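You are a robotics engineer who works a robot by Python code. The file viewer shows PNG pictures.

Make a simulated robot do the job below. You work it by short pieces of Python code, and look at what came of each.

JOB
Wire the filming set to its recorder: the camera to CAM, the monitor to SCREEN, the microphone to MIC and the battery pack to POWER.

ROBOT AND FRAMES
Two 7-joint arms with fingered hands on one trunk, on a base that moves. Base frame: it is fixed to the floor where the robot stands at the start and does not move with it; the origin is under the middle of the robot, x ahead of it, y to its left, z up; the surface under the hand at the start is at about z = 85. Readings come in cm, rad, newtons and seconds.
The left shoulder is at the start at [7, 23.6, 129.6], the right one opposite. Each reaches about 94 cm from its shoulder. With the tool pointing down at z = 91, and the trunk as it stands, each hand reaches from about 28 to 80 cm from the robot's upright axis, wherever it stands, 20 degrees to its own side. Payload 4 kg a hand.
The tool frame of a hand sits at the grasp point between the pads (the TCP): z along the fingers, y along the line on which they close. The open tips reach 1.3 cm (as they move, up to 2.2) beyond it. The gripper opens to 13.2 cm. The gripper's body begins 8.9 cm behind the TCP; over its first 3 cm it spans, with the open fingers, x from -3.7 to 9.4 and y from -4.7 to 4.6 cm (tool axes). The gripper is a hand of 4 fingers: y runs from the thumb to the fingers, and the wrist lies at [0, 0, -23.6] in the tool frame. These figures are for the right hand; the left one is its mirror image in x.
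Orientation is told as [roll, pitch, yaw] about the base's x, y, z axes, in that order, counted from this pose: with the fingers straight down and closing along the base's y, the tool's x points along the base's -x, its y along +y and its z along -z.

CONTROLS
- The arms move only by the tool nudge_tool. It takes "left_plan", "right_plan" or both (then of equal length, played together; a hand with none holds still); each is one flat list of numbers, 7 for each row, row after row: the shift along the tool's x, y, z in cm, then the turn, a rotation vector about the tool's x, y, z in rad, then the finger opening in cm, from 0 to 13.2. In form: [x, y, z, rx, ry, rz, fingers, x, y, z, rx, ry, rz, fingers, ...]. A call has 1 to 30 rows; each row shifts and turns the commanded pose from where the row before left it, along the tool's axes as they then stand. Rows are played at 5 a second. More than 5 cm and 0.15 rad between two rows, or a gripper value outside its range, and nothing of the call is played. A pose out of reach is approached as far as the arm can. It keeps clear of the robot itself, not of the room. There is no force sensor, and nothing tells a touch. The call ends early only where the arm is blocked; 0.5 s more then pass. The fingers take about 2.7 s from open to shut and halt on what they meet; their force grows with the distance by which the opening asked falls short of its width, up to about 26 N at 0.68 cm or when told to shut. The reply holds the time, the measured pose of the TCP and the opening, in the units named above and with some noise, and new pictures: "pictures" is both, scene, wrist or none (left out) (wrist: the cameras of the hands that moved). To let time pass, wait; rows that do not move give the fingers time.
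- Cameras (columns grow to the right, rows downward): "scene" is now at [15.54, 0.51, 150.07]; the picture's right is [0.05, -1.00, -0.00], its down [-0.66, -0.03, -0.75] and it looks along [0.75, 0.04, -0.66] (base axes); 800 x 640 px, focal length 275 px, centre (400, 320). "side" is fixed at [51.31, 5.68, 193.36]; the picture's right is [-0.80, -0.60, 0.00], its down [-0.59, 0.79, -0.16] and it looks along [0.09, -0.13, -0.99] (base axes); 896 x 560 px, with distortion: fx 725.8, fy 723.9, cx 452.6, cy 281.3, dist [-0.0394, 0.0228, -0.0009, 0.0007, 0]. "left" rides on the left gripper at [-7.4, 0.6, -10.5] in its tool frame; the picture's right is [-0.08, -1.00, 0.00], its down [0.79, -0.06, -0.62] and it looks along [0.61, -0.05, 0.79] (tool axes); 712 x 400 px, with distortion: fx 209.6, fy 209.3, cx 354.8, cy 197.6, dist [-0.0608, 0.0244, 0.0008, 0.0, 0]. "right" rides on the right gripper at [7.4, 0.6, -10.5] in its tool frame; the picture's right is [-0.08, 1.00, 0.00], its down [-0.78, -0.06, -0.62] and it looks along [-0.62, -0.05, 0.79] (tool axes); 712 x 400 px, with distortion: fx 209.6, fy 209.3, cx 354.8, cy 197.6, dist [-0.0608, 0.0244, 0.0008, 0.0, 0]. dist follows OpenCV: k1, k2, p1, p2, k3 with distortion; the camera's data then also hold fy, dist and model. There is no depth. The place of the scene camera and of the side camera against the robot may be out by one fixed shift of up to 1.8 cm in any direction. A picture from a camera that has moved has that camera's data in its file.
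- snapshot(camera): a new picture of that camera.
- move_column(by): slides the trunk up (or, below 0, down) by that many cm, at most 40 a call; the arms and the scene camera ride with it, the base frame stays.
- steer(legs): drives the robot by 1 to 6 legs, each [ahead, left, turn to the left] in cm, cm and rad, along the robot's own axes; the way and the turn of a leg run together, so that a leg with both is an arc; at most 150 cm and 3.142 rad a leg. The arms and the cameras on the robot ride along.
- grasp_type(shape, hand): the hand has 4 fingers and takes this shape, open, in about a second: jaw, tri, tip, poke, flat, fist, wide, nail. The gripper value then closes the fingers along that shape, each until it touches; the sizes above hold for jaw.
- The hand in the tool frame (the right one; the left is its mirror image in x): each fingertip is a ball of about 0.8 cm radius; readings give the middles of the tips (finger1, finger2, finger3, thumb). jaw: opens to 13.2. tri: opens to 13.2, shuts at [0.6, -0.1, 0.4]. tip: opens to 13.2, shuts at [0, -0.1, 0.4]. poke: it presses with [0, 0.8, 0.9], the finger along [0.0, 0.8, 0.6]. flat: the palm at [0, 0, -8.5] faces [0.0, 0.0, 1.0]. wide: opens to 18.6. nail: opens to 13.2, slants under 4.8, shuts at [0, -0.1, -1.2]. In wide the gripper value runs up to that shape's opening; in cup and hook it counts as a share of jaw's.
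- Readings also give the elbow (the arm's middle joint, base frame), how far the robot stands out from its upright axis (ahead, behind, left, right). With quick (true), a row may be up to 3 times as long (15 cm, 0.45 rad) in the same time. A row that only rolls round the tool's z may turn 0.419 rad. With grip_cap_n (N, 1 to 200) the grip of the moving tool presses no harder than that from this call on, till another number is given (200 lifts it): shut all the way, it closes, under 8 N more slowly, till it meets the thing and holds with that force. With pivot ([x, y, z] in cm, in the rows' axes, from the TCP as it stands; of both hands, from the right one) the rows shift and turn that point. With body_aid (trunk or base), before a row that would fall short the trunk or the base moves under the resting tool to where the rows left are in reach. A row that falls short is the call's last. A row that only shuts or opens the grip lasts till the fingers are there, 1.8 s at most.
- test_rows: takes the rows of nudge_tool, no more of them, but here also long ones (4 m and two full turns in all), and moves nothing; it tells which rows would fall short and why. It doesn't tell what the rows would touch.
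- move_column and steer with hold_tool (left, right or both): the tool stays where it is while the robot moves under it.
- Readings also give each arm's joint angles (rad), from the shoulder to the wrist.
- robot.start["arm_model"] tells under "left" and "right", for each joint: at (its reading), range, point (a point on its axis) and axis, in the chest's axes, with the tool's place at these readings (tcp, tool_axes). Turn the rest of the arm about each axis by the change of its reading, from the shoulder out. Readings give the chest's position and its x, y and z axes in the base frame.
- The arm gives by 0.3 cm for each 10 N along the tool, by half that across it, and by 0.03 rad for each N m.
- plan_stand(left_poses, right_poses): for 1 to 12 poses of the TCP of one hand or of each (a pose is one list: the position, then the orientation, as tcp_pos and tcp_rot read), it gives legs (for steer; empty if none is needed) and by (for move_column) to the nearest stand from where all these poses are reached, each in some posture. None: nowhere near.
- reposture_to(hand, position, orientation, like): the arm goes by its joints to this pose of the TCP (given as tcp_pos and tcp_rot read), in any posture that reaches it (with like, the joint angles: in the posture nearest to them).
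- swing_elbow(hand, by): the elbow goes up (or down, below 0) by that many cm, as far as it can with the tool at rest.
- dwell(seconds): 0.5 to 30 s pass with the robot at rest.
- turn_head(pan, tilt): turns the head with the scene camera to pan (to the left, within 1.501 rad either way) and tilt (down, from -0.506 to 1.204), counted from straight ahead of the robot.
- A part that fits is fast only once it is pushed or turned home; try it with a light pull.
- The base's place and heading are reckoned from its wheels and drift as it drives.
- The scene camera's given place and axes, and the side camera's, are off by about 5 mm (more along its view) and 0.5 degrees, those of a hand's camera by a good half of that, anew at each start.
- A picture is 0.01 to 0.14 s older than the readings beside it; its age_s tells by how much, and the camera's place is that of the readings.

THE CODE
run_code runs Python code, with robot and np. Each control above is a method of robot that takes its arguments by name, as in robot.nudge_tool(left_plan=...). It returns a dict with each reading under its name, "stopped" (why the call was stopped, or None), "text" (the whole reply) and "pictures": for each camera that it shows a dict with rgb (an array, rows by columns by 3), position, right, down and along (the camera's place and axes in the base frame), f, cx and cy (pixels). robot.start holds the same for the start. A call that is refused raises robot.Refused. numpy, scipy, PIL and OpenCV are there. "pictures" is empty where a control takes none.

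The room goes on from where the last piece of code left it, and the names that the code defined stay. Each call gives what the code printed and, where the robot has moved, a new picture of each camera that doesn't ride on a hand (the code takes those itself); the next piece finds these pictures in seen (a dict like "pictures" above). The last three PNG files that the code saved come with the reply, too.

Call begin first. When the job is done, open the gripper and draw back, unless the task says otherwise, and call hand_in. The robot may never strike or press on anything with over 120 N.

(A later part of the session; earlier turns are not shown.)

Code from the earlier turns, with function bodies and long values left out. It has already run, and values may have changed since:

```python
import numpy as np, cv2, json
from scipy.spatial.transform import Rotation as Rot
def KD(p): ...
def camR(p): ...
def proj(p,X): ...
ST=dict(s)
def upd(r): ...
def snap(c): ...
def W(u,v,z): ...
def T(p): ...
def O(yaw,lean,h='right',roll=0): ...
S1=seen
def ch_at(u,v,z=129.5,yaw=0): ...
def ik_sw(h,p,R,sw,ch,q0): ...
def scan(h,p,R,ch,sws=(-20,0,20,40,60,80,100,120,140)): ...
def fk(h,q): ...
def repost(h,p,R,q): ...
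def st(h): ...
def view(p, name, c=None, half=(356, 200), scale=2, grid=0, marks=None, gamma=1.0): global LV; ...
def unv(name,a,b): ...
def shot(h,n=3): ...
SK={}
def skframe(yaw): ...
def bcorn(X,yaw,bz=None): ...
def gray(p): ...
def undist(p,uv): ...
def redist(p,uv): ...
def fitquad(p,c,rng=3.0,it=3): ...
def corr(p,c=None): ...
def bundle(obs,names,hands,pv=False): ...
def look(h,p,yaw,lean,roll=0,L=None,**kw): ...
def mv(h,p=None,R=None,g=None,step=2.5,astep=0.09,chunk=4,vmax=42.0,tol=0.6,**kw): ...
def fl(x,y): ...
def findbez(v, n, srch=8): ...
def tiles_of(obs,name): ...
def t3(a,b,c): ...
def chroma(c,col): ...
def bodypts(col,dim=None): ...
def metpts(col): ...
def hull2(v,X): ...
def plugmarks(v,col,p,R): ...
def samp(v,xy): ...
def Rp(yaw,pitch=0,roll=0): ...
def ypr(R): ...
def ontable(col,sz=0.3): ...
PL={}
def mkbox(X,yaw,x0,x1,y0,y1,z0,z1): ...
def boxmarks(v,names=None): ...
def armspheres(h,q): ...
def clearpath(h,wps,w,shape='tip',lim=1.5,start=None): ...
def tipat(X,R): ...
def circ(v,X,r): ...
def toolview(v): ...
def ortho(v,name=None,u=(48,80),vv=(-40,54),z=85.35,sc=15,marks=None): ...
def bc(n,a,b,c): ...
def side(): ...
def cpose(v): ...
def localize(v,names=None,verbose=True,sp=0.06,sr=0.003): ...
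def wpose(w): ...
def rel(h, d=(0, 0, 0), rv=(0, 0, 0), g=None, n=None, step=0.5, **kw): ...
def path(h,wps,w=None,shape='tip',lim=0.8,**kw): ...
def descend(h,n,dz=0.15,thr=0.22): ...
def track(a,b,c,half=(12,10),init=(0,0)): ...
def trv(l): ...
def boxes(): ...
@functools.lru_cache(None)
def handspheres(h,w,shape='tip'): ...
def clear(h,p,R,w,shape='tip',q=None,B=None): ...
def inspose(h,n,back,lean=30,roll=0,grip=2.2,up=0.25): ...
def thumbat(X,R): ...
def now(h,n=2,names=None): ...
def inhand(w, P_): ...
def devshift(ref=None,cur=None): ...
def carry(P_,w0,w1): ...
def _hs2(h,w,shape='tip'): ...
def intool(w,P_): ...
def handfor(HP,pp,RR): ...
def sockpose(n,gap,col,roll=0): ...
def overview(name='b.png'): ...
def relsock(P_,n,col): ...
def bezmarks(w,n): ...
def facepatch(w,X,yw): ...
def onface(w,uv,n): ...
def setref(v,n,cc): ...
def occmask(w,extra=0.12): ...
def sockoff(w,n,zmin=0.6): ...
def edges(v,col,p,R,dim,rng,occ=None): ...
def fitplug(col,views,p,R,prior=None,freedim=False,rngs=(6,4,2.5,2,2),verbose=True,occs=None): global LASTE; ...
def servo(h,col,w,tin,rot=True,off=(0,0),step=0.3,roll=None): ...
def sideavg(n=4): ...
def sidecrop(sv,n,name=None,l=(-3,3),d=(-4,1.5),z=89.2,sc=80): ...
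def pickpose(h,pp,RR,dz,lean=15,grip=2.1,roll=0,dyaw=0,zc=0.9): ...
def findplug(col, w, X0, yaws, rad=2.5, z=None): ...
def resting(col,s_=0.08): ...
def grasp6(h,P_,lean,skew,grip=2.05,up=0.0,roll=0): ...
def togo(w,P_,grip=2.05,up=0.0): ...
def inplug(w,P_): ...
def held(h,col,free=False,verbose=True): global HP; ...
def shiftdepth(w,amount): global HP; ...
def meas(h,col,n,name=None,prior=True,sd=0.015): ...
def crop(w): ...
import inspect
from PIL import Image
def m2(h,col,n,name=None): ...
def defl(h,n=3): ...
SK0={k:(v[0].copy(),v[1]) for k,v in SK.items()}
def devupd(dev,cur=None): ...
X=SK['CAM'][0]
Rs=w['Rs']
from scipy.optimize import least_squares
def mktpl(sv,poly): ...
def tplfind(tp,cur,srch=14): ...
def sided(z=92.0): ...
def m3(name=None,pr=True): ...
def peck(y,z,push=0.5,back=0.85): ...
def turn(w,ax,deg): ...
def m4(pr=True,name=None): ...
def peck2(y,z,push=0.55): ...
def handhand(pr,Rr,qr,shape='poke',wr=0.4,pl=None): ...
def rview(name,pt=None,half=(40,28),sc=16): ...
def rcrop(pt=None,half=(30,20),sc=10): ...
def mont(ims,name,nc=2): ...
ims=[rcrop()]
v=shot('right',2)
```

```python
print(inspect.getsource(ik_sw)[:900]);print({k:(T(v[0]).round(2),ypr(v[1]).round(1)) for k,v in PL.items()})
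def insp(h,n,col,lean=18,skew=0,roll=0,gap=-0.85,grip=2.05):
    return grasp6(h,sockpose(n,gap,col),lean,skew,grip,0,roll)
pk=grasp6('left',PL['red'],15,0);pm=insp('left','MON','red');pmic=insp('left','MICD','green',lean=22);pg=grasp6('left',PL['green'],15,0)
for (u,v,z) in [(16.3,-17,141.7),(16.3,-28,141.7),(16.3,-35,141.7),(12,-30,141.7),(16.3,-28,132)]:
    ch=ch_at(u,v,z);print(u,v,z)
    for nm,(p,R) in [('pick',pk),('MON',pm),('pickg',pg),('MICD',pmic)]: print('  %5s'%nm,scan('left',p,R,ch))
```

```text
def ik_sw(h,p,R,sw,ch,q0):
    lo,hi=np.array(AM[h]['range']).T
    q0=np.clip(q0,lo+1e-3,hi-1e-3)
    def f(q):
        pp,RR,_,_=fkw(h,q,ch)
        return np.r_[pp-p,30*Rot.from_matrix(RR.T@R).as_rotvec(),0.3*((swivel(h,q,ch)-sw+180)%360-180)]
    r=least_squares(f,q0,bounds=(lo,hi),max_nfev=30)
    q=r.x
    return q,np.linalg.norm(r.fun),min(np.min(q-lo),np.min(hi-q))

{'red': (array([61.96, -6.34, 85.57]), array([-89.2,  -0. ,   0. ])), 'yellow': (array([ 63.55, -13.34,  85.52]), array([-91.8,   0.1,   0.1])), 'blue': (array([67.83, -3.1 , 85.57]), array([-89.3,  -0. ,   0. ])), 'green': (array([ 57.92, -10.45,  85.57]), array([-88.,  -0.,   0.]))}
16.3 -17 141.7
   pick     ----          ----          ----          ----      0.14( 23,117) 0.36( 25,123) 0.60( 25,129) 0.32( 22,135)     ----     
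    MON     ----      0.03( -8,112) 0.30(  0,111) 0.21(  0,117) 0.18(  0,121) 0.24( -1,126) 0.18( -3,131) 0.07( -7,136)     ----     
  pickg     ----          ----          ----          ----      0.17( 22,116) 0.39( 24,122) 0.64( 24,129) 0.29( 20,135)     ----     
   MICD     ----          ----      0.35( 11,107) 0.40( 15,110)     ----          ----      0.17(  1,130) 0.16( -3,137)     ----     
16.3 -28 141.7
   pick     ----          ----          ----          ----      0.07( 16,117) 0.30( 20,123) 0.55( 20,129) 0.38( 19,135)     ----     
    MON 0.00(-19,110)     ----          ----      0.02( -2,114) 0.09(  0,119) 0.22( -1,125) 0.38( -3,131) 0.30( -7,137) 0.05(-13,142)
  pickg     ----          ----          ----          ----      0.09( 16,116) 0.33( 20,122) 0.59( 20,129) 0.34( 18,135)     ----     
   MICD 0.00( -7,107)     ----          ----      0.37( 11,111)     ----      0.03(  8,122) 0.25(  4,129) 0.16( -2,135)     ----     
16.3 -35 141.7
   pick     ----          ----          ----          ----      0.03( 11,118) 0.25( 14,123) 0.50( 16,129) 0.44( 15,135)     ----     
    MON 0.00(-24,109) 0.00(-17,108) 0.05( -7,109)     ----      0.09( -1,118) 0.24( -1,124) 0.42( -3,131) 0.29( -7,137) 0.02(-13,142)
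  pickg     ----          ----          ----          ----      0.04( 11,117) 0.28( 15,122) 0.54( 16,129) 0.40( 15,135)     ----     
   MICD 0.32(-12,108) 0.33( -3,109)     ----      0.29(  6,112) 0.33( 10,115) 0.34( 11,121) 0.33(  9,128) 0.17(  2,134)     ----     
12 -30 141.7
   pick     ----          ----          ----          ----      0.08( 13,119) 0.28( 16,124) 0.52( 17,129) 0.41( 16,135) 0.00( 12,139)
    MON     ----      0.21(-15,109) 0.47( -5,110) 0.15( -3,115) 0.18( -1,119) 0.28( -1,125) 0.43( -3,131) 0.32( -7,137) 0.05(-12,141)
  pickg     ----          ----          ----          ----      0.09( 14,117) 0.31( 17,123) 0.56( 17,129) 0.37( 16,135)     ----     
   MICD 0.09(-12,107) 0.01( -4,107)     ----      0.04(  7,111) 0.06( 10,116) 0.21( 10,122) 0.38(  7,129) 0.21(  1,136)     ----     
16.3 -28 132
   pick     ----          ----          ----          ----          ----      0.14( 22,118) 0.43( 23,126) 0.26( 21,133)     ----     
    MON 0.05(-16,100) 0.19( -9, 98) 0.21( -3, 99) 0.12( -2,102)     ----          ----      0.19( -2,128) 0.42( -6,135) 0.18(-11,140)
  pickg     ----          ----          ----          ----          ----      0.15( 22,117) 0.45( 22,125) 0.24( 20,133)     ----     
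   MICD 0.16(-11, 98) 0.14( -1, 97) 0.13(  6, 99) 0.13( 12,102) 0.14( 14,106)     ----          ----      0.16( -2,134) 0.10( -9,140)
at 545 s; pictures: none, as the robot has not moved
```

```python
wps=[(W(73,-4,110),O(52,25,'right')),(W(68,-22,114),O(50,22,'right'))]
if path('right',wps,0.4,'poke'):
    for p,R in wps: mv('right',p,R)
wps=[(W(63,10,104),O(-30,18,'left')),(W(62.5,9,104),O(-89,15,'left'))]
if path('left',wps):
    for p,R in wps: mv('left',p,R)
st('left');st('right');print(ST['stands out'],ST['robot x, y, heading'])
```

```text
clear right [] jmargin 0.21
every row is in reach
clear left [] jmargin 0.36
every row is in reach
left uvz [ 62.55   9.18 103.96] yaw -89.5 lean 15.2 roll 0.1 w 3.23 elbow [ 43.  36. 144.] q [1.651, 1.052, -1.965, 1.946, -1.049, 0.086, -0.696] chest [ 16.3 -16.9 143.2]
right uvz [ 67.86 -22.27 114.14] yaw 49.6 lean 21.7 roll 0.1 w 0.0 elbow [ 53. -59. 143.] q [1.574, 0.641, -1.56, 2.019, -1.246, -0.178, 0.489] chest [ 16.3 -16.9 143.2]
[56.2, 28.8, 60.2, 48.2] [11.93, -19.82, -0.209]
at 555 s; pictures: scene, side
```

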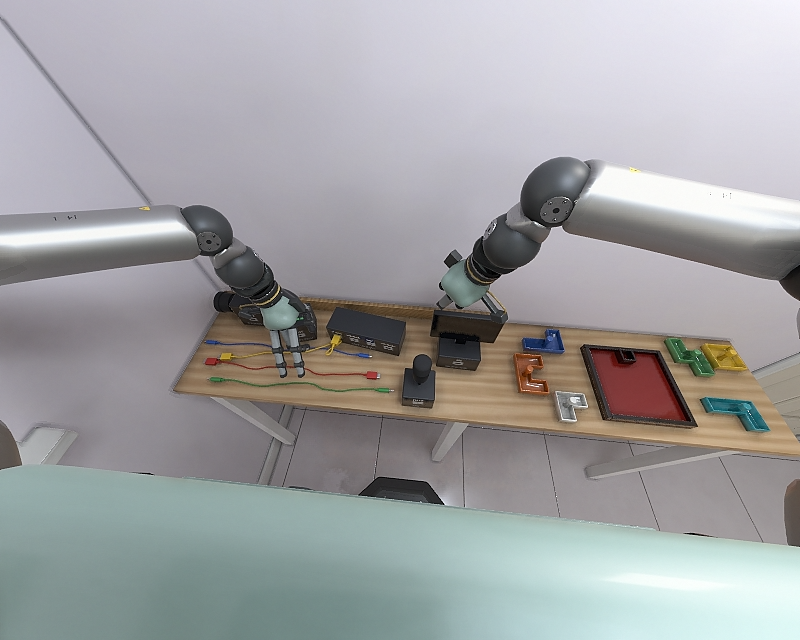

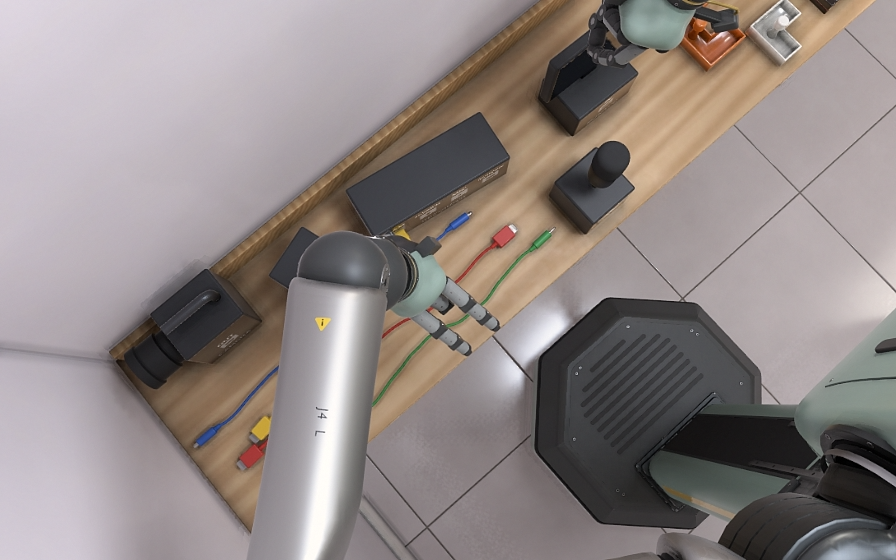

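```python
devupd('rec')
r=upd(robot.steer(legs=[[-1.0,-12.0,0.0]]));print(r['stopped'],ST['robot x, y, heading']);st('left');st('right')
wps=[(W(63,0,96),O(-50,25,'left')),(W(64,0,95),O(-10,30,'left'))]
print(path('left',wps))
```

```text
CAM [72.14  7.1  89.01] -9.4 moved [0.42 0.13 0.  ]
POWER [71.32  1.81 88.99] -9.6 moved [0.25 0.15 0.  ]
MIC [70.52 -3.5  88.96] -9.4 moved [0.07 0.18 0.  ]
SCREEN [69.68 -8.82 88.94] -9.1 moved [-0.11  0.2   0.  ]
None [8.29, -31.24, -0.213]
left uvz [ 61.7   -2.94 104.04] yaw -89.4 lean 15.1 roll 0.1 w 3.23 elbow [ 41.  24. 144.] q [1.653, 1.054, -1.963, 1.946, -1.049, 0.086, -0.695] chest [ 15.4 -29.  143.1]
right uvz [ 66.89 -34.44 114.16] yaw 49.5 lean 21.8 roll 0.2 w 0.0 elbow [ 52. -70. 144.] q [1.574, 0.642, -1.559, 2.019, -1.248, -0.178, 0.489] chest [ 15.4 -29.  143.1]
clear left [] jmargin 0.45
every row is in reach
True
at 557 s; pictures: scene, side
```

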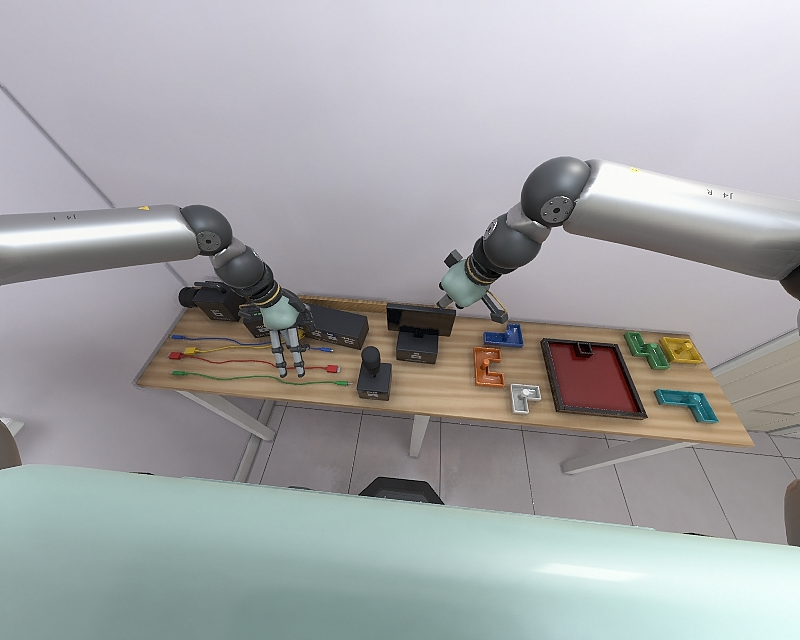

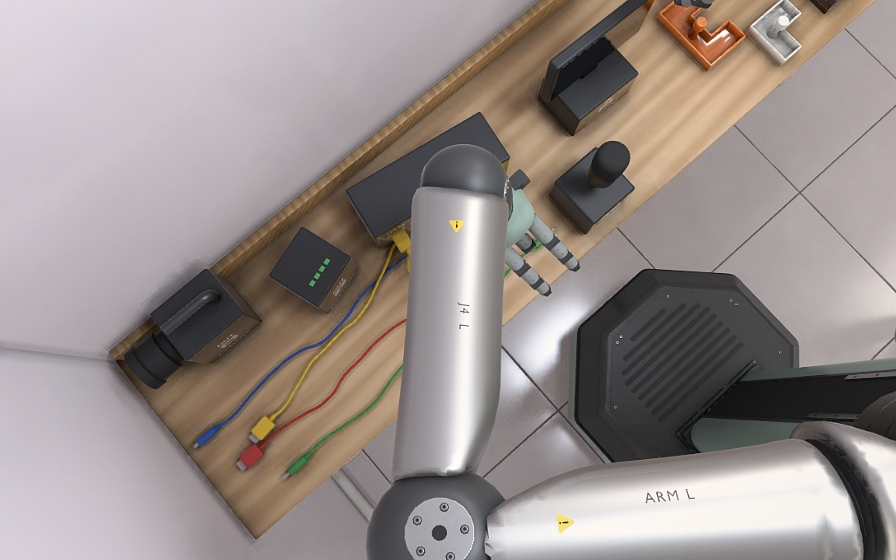

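```python
for p,R in wps: mv('left',p,R)
def bezres(h,names=None,srch=7):
    upd(robot.dwell(seconds=.5));v=shot(h,3);vv=corr(v);obs=[]
    for n in names or SK:
        X_,yw=SK[n];d=X_-vv['position'];dist=np.linalg.norm(d)
        if dist>45 or d@camR(vv)[:,2]<0.45*dist or d@skframe(yw)[0]<0.35*dist: continue
        c=proj(vv,bcorn(X_,yw))
        if c.min()<10 or c[:,0].max()>701 or c[:,1].max()>389: continue
        try:o=findbez(v,n,srch)
        except Exception as e: continue
        dd=o[2]-c;ok=o[3]<0.25 and np.abs(dd-dd.mean(0)).max()<1.1
        print(n,'q %.2f'%o[3],dd.mean(0).round(2),'spread %.2f'%np.abs(dd-dd.mean(0)).max(),ok)
        if ok: obs.append(o)
    return v,obs
def drift(obs,apply=False):
    c0=np.mean([SK[o[1]][0] for o in obs],0)
    def tf(x,X_): return c0+Rot.from_rotvec([0,0,x[2]]).apply(X_-c0)+[x[0],x[1],0]
    def f(x):
        r=[]
        for v,n,cc,q in obs:
            c=proj(corr(v),bcorn(tf(x,SK[n][0])+[0,0,x[3]],SK[n][1]+x[2]));m=c.mean(0);c=c+(0.3 if v['h']=='left' else .1)*(c-m)/np.linalg.norm(c-m,axis=1,keepdims=True);r.append((c-cc).ravel()/.25)
        return np.concatenate(r+[[x[2]/.004,x[3]/.05]])
    r=least_squares(f,np.zeros(4),loss='soft_l1',x_scale='jac');x=r.x
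    print('drift uv',T(np.r_[x[:2],0])[:2].round(2),'deg %.2f dz %.2f rms %.2f'%(np.degrees(x[2]),x[3],r.fun[:-2].std()*.25))
    if apply:
        for D in (SK,SK0):
            for k in D: D[k]=(tf(x,D[k][0]),D[k][1]+x[2])
        for k in PL: PL[k]=(tf(x,PL[k][0]),Rot.from_rotvec([0,0,x[2]]).as_matrix()@PL[k][1])
        global SIDEOFF
        SIDEOFF=SIDEOFF+np.r_[x[:2],0]
SIDEOFF=np.zeros(3)
v,obs=bezres('left');drift(obs)
def big(v,name): Image.fromarray(np.ascontiguousarray(v['rgb'][::-1,::-1])).resize((1424,800),Image.LANCZOS).save(name)
big(v,'a0.png')
```

```text
CAM q 0.84 [ 1.76 -0.39] spread 8.89 False
POWER q 0.42 [0.32 0.73] spread 0.67 False
MIC q 0.57 [0.45 0.46] spread 1.11 False
SCREEN q 0.16 [0.36 0.56] spread 0.41 True
BAT q 0.10 [0.71 0.62] spread 0.41 True
MON q 0.07 [0.99 0.31] spread 0.36 True
drift uv [0.03 0.06] deg 0.02 dz 0.05 rms 0.23
at 563 s; pictures: scene, side, a0.png
```

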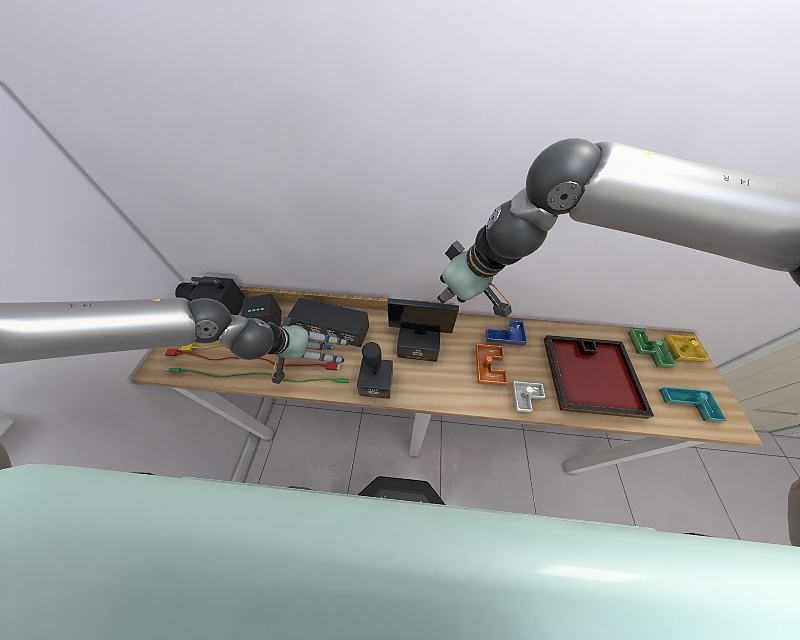

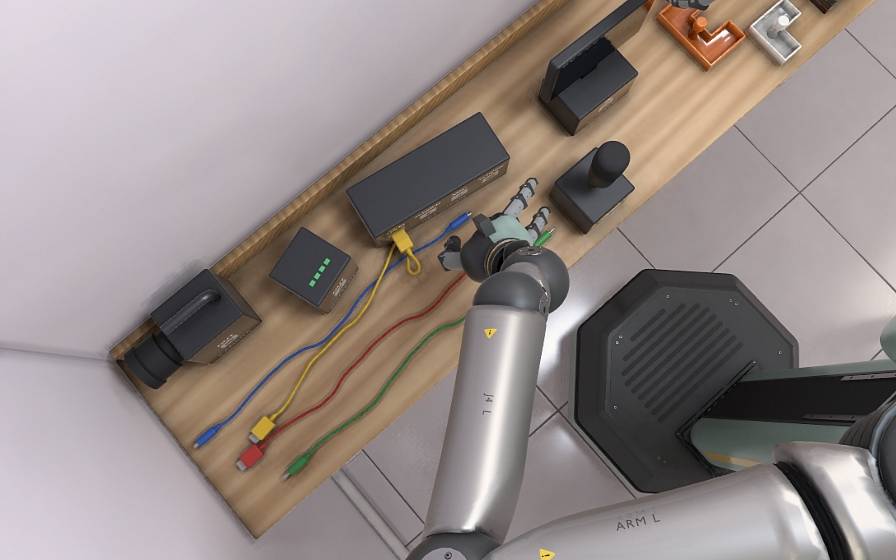

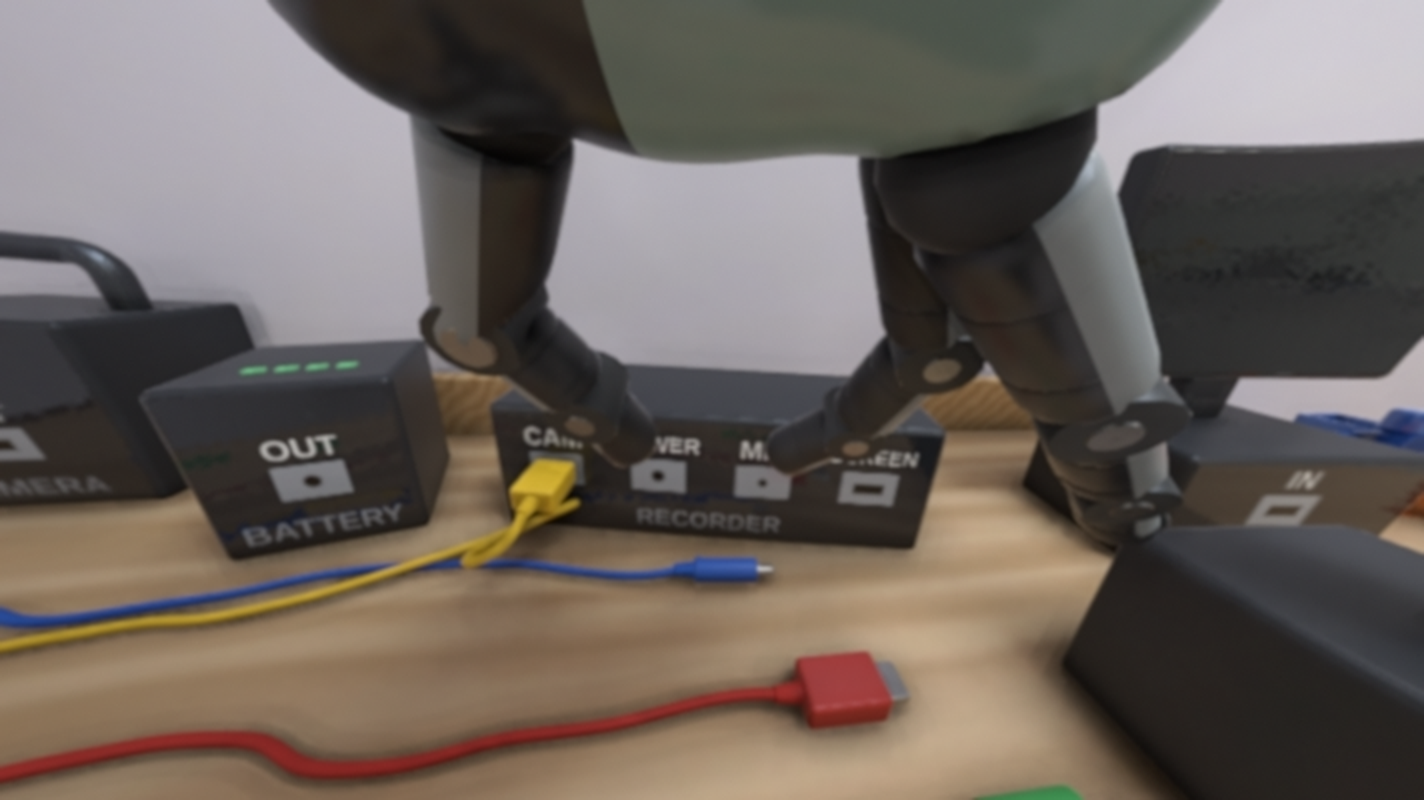

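```python
P0=PL['red']
p,R=grasp6('left',P0,12,0,up=0.3)
wps=[(W(62,1,95),O(-55,18,'left')),(p+[0,0,4],R),(p+[0,0,2.0],R)]
if path('left',wps,3.2):
    for a,b in wps: mv('left',a,b)
w=now('left')
P_=fitplug('red',[w],*P0,ontable('red'),occs=[occmask(w)]);print(T(P_[0]),ypr(P_[1]));togo(w,P_);inplug(w,P_)
view(w,'a0.png',(356,190),(100,65),6,20,marks=plugmarks(w,'red',*P_))
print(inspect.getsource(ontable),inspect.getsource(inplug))
```

```text
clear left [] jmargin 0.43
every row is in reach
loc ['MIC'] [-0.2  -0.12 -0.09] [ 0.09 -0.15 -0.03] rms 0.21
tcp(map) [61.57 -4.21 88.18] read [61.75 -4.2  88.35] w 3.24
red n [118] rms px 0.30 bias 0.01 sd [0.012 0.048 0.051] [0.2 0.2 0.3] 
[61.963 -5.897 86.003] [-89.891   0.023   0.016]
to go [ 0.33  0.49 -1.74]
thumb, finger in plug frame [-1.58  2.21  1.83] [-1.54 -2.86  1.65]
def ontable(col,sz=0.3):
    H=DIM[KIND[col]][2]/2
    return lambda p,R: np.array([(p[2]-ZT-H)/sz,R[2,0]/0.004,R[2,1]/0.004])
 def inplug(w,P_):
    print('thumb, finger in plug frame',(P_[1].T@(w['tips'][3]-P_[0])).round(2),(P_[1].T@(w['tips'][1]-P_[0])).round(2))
at 569 s; pictures: scene, side, a0.png
```

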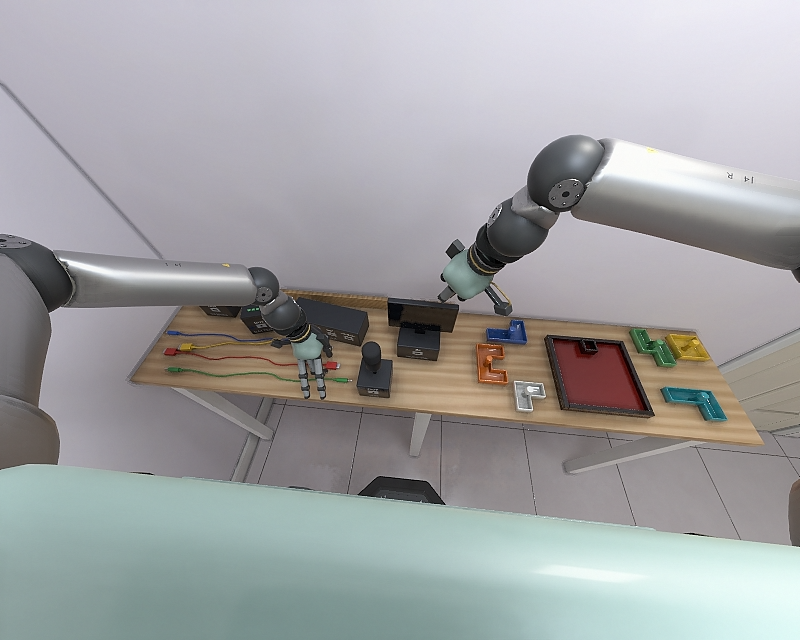

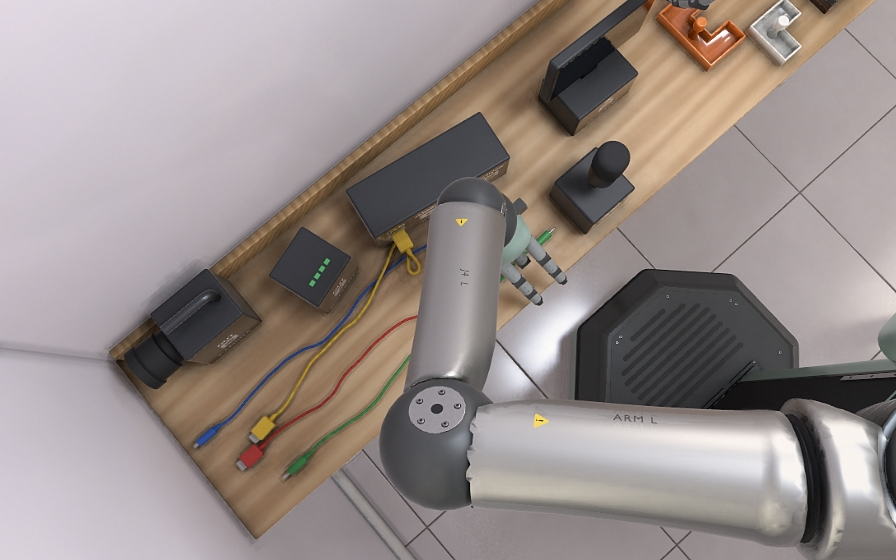

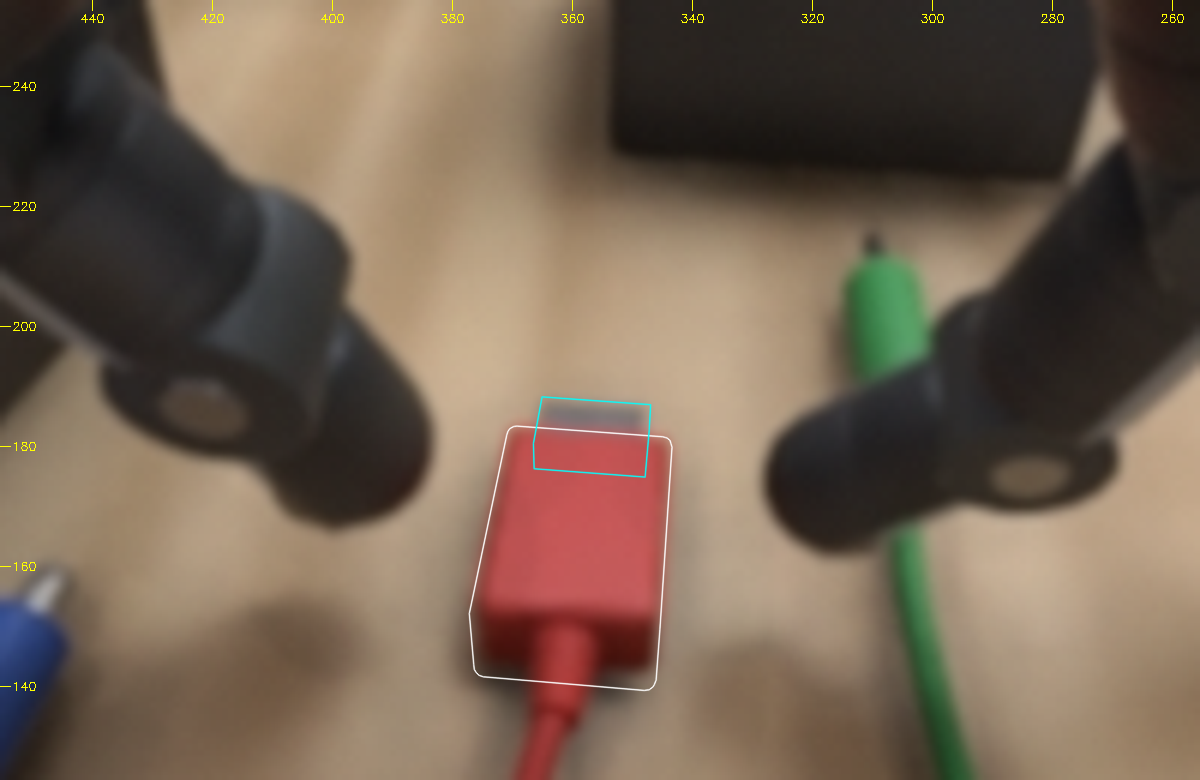

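```python
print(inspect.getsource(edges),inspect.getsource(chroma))
for g_ in (1.8,1.4,1.0,0.7):
    GAM=g_;P_=fitplug('red',[w],*P0,ontable('red'),occs=[occmask(w)],verbose=False);print(g_,T(P_[0]).round(2),ypr(P_[1]).round(1))
GAM=1.8
```

```text
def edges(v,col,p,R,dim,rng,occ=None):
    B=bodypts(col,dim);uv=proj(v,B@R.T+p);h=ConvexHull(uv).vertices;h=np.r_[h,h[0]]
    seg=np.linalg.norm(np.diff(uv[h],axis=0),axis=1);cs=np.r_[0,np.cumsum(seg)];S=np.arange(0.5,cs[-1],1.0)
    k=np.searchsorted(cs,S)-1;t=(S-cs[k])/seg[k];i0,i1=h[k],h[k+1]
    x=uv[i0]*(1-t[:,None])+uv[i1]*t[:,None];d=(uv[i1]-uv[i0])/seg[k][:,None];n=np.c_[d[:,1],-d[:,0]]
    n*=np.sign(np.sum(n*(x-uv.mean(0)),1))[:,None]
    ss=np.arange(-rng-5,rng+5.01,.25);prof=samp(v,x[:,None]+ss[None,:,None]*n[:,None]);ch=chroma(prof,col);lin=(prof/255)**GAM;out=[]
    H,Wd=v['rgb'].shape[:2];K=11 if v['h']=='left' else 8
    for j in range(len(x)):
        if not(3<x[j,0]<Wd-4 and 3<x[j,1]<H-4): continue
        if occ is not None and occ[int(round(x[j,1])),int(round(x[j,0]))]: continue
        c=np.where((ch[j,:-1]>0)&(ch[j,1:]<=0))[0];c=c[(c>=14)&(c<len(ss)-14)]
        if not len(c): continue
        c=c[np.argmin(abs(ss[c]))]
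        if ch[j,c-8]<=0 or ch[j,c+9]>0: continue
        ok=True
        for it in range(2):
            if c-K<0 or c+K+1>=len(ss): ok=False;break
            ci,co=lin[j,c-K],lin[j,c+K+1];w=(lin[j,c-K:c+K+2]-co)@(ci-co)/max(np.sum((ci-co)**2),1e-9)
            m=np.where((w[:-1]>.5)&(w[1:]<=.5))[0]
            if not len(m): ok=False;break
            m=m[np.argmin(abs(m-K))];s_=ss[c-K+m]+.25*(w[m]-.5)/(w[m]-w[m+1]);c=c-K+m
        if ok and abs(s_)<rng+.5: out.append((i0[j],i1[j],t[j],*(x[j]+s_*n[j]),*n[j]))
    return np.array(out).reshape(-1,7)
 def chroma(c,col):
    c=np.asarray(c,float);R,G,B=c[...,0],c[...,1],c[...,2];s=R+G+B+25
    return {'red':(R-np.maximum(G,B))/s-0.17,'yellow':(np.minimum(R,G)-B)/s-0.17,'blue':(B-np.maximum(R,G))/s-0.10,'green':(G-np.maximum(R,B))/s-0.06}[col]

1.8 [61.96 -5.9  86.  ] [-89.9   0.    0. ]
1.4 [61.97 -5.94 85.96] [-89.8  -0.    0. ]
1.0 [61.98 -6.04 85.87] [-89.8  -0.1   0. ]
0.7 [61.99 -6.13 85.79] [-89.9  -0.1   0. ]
at 569 s; pictures: none, as the robot has not moved
```

```python
GAM=1.2
rel('left',W(0.33,0.3,-1.0),g=2.9)
w=now('left',names=['MICD']);P_=fitplug('red',[w],*P0,ontable('red'),occs=[occmask(w)]);print(T(P_[0]),ypr(P_[1]));togo(w,P_);inplug(w,P_)
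o=descend('left',8,0.15,0.25)
w=now('left',names=['MICD']);P_=fitplug('red',[w],*P0,ontable('red'),occs=[occmask(w)]);print(T(P_[0]),ypr(P_[1]));togo(w,P_);inplug(w,P_)
view(w,'a0.png',(356,190),(100,65),6,20,marks=plugmarks(w,'red',*P_));print(T(w['tips']))
```

```text
loc [] [0. 0. 0.] [0. 0. 0.] rms 0.00
tcp(map) [62.03 -4.03 87.34] read [61.94 -3.88 87.34] w 3.01
red n [126] rms px 0.35 bias 0.02 sd [0.013 0.048 0.047] [0.2 0.2 0.3] 
[62.147 -6.161 85.895] [-89.73   -0.084   0.026]
to go [ 0.03 -0.02 -1.03]
thumb, finger in plug frame [-2.16  2.26  1.18] [-1.99 -2.32  0.89]
 0 [62.03 -4.03 87.34] lag 0.00 tipz 86.95 87.34 [0. 0. 0. 0. 0. 0. 0. 0. 0.] 3.01
 1 [62.19 -3.94 87.15] lag -0.05 tipz 86.75 87.24 [0. 0. 0. 0. 0. 0. 0. 0. 0.] 3.01
 2 [62.15 -3.99 86.96] lag -0.08 tipz 86.57 87.02 [0. 0. 0. 0. 0. 0. 0. 0. 0.] 3.01
 3 [62.26 -4.04 86.84] lag -0.06 tipz 86.45 86.81 [0. 0. 0. 0. 0. 0. 0. 0. 0.] 3.01
 4 [62.19 -3.91 86.86] lag 0.12 tipz 86.47 86.72 [0. 0. 0. 0. 0. 0. 0. 0. 0.] 3.01
 5 [62.08 -3.93 86.59] lag -0.00 tipz 86.20 86.58 [0. 0. 0. 0. 0. 0. 0. 0. 0.] 3.01
 6 [62.08 -3.9  86.6 ] lag 0.16 tipz 86.21 86.58 [0.   0.   0.   0.   0.   0.   0.08 0.   0.12] 2.88
 7 [62.06 -3.98 86.45] lag 0.16 tipz 86.06 86.55 [ 0.    0.    0.    0.    0.    0.    0.04 -0.11  0.14] 2.99
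loc [] [0. 0. 0.] [0. 0. 0.] rms 0.00
tcp(map) [62.06 -3.98 86.45] read [62.07 -3.96 86.55] w 2.98
red n [128] rms px 0.35 bias 0.02 sd [0.012 0.047 0.042] [0.2 0.2 0.3] 
[62.192 -6.174 85.759] [-89.674  -0.173   0.073]
to go [ 0.01 -0.02 -0.22]
thumb, finger in plug frame [-2.08  2.32  0.32] [-2.05 -2.33  0.12]
[[51.848 -1.667 87.016]
 [59.845 -4.134 85.881]
 [51.823 -6.013 88.119]
 [64.504 -4.083 86.085]]
at 579 s; pictures: scene, side, a0.png
```

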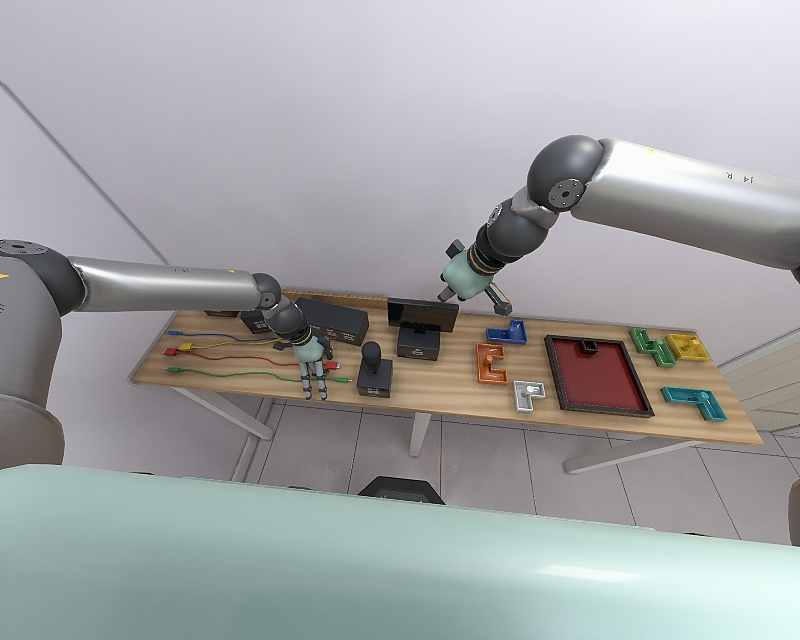

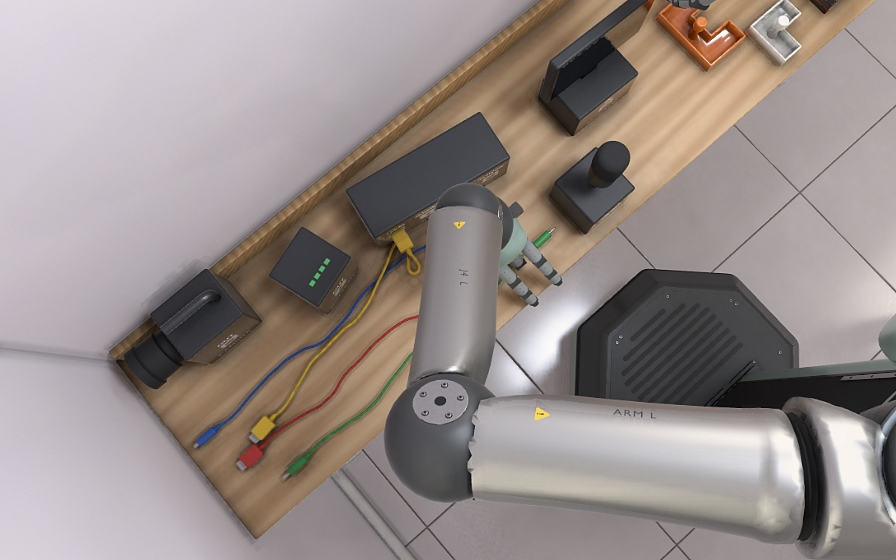

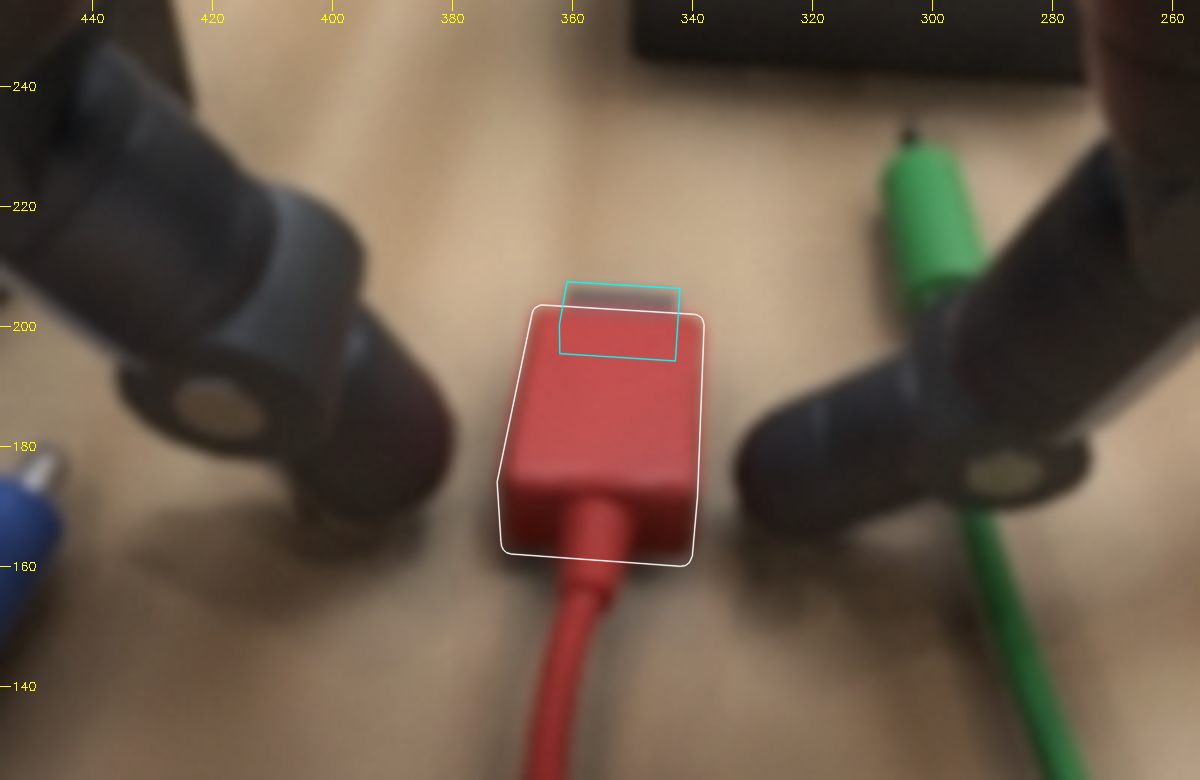

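```python
def pivot(h,w,pt,rv,**kw):
    Q=Rot.from_rotvec(rv).as_matrix();return rel(h,(Q-np.eye(3))@(w['p']-pt),rv,**kw)
ax=P_[1][:,0]
pivot('left',w,w['tips'][1],ax*np.radians(-2.0))
w=now('left',names=['MICD']);print(T(w['tips']))
rel('left',g=1.2,grip_cap_n=5,n=1);upd(robot.dwell(seconds=1))
w=now('left',names=['MICD']);print(T(w['tips']),ST['left_fingertips'])
P_=fitplug('red',[w],*P_,ontable('red'),occs=[occmask(w)]);print(T(P_[0]),ypr(P_[1]));inplug(w,P_);HP=intool(w,P_)
view(w,'a0.png',(356,190),(100,65),6,20,marks=plugmarks(w,'red',*P_))
rel('left',(0,0,0.8),step=.3)
w=held('left','red');view(w,'a1.png',(356,190),(100,65),6,20,marks=w['mk'])
```

```text
loc [] [0. 0. 0.] [0. 0. 0.] rms 0.00
tcp(map) [62.13 -4.14 86.59] read [62.16 -3.97 86.66] w 2.98
[[51.926 -1.903 87.476]
 [59.903 -4.306 86.091]
 [51.967 -6.253 88.567]
 [64.406 -4.165 86.238]]
loc [] [0. 0. 0.] [0. 0. 0.] rms 0.00
tcp(map) [62.34 -4.07 86.66] read [62.28 -4.15 86.58] w 1.91
[[54.073 -2.007 86.272]
 [60.855 -4.238 86.238]
 [53.444 -6.524 87.509]
 [64.336 -4.058 86.322]] [[-2.29, 8.22, 0.12], [0.04, 1.48, 0.48], [2.37, 8.96, -0.14], [-0.04, -2.0, 0.29]]
red n [92] rms px 0.36 bias 0.01 sd [0.014 0.049 0.045] [0.2 0.2 0.4] 
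[62.667 -6.092 85.993] [-89.479   0.002  -0.052]
thumb, finger in plug frame [-2.02  1.69  0.33] [-1.87 -1.8   0.24]
loc [] [0. 0. 0.] [0. 0. 0.] rms 0.00
tcp(map) [62.09 -4.11 87.  ] read [62.12 -4.   86.95] w 1.76
moved [ 0.01 -0.12 -0.08] [-1.1 -4.2 -0.7] plug [62.29 -6.15 86.25] [-90.6  -4.2  -1.2] thumb, finger in plug frame [-2.04  1.75  0.18] [-1.94 -1.9   0.21]
at 585 s; pictures: scene, side, a0.png, a1.png
```

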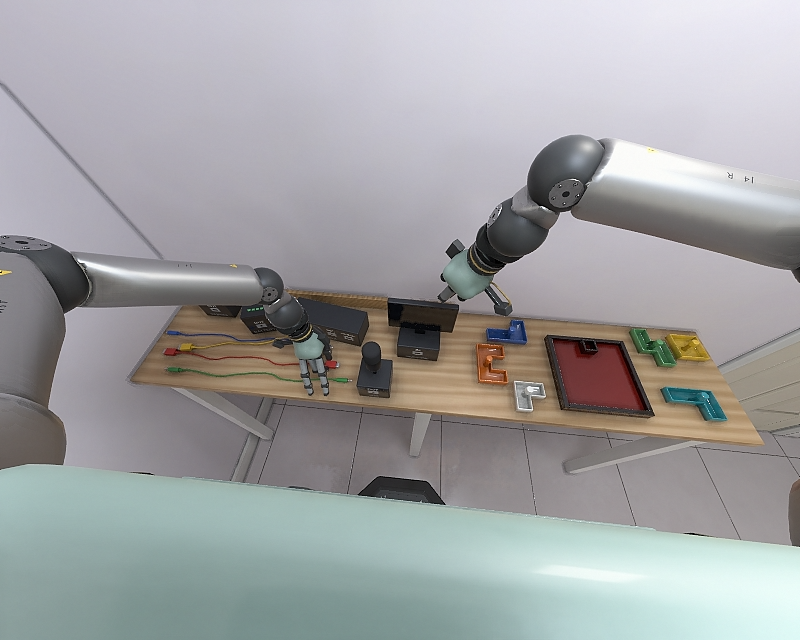

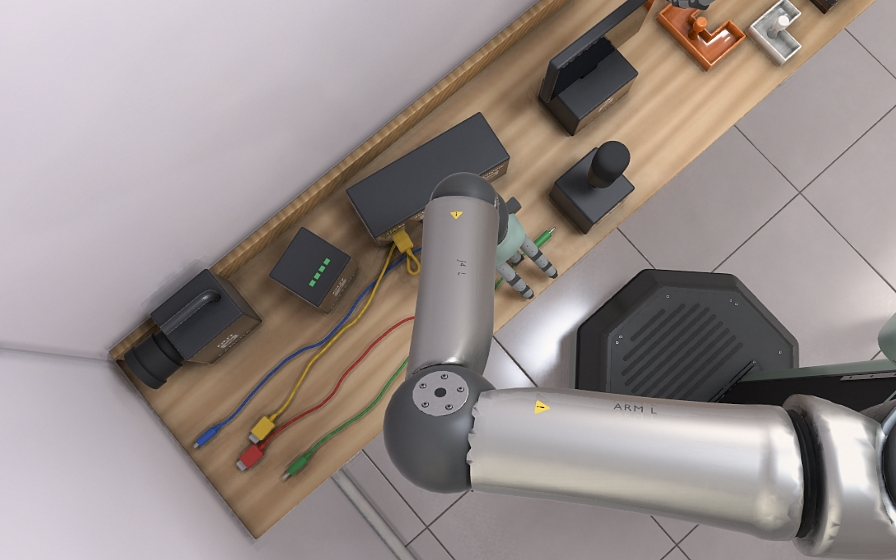

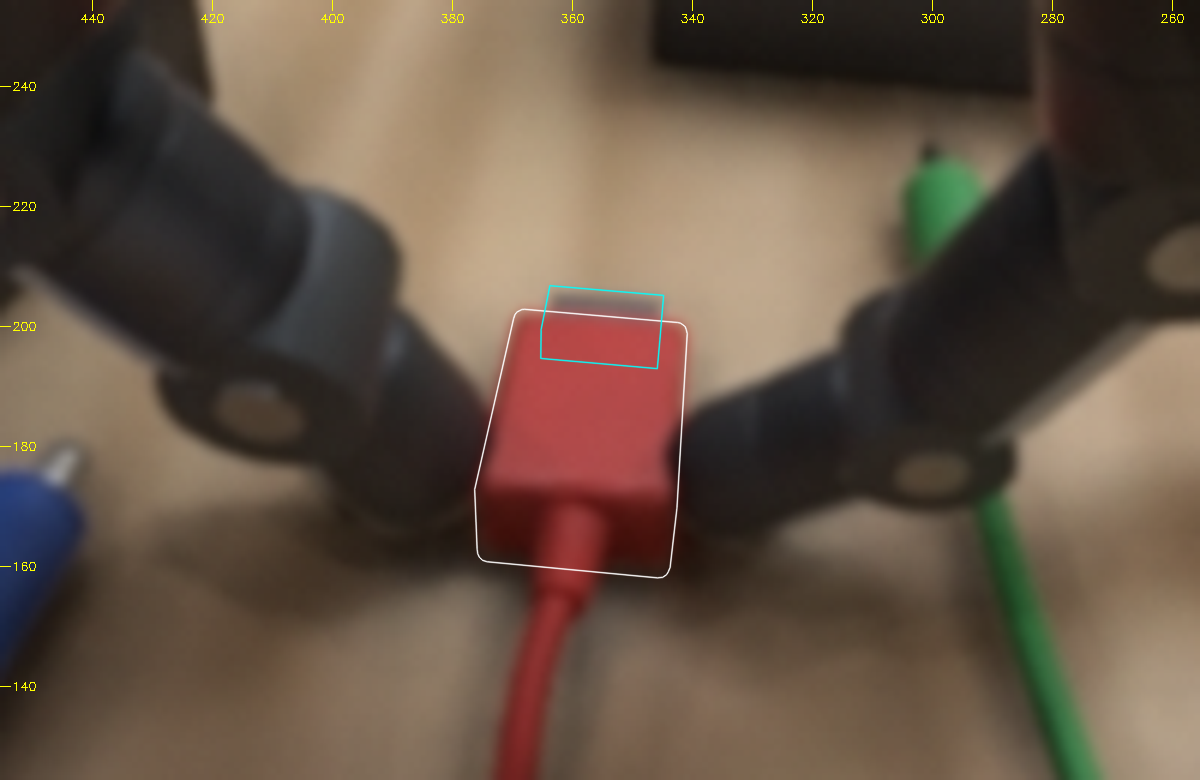

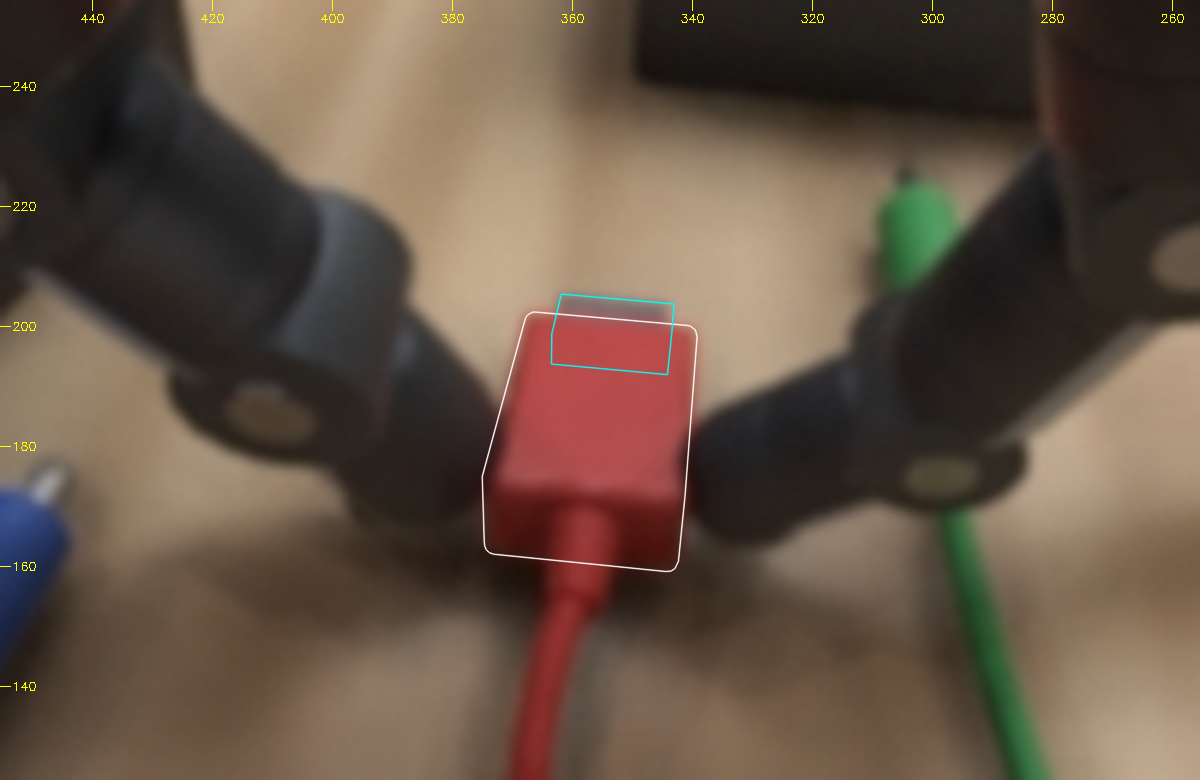

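```python
rel('left',g=1.1,grip_cap_n=18,n=2);rel('left',(0,0,2.0),step=.6)
w=held('left','red');HP=intool(w,w['P'])
pm,Rm=handfor(HP,*sockpose('MON',1.5,'red'));print(T(pm))
wps=[(W(64,-6,97),O(-85,14,'left')),(W(66,-10,107.5),O(-80,15,'left')),(W(66,-30,107.5),O(-70,15,'left')),(W(65,-31,106),O(-10,14,'left')),(pm+W(0.5,-1,8),Rm),(pm,Rm)]
print(path('left',wps,1.8,'held'))
st('right')
```

```text
loc [] [0. 0. 0.] [0. 0. 0.] rms 0.00
tcp(map) [62.2  -3.99 89.05] read [62.16 -4.06 89.01] w 1.7
moved [ 0.02 -0.11 -0.08] [-1.1 -5.5 -0.5] plug [62.4  -6.03 88.29] [-90.6  -5.6  -1. ] thumb, finger in plug frame [-2.05  1.52  0.21] [-1.96 -1.91  0.17]
[ 62.283 -29.699  89.447]
clear left [(('f1', 'michead'), (0.51, 2.45))] jmargin 0.11
left hand would fall short: row 4 (row 4: the arm would meet the other arm; short by 0.2 cm and 0.105 rad; another posture of the arm reaches the last pose; with body_aid the robot looks for a place from which the rows are in reach)
False
right uvz [ 66.86 -34.16 114.15] yaw 49.7 lean 21.8 roll 0.2 w 0.0 elbow [ 52. -70. 142.] q [1.618, 0.641, -1.532, 2.028, -1.283, -0.131, 0.517] chest [ 15.5 -28.7 140.8]
at 587 s; pictures: scene, side
```

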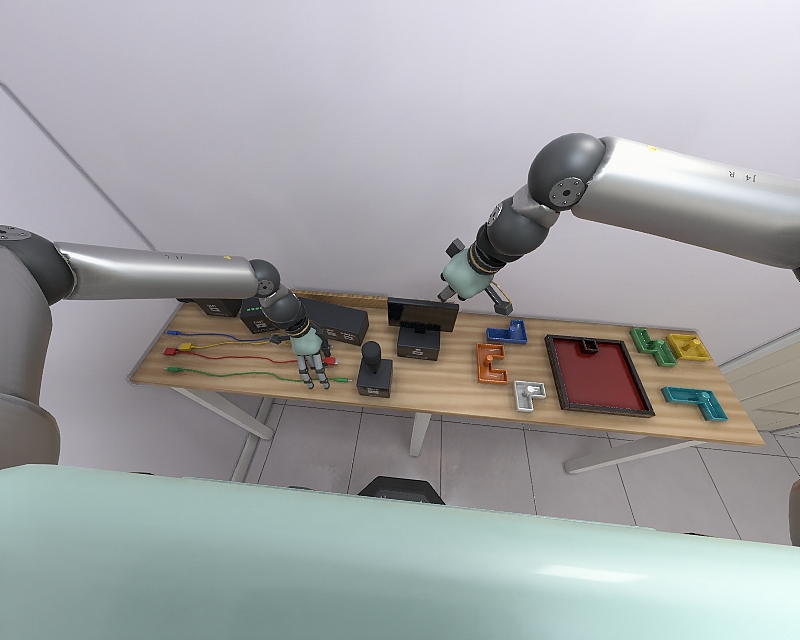

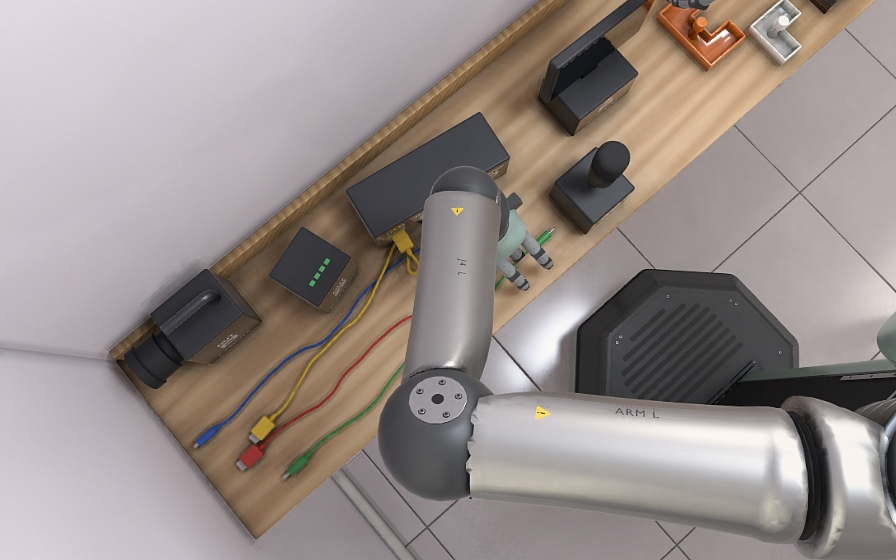

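```python
wr=[(W(69,-54,112),O(50,22,'right'))]
if path('right',wr,0.4,'poke'): mv('right',*wr[0])
st('right')
wps=[(W(64,-6,97),O(-85,14,'left')),(W(66,-10,109),O(-80,15,'left')),(W(66,-29,109),O(-70,15,'left')),(W(65,-31,105),O(-15,14,'left')),(pm+W(0.5,-1,8),Rm),(pm,Rm)]
print(path('left',wps,1.8,'held'),ypr(Rm))
```

```text
clear right [] jmargin 0.19
every row is in reach
right uvz [ 68.96 -53.98 111.89] yaw 50.1 lean 22.1 roll 0.1 w 0.0 elbow [ 40. -82. 141.] q [1.552, 1.122, -1.56, 1.967, -1.182, -0.002, -0.024] chest [ 15.4 -28.7 141.7]
clear left [] jmargin 0.16
every row is in reach
True [  0.517  17.46  178.955]
at 590 s; pictures: scene, side
```

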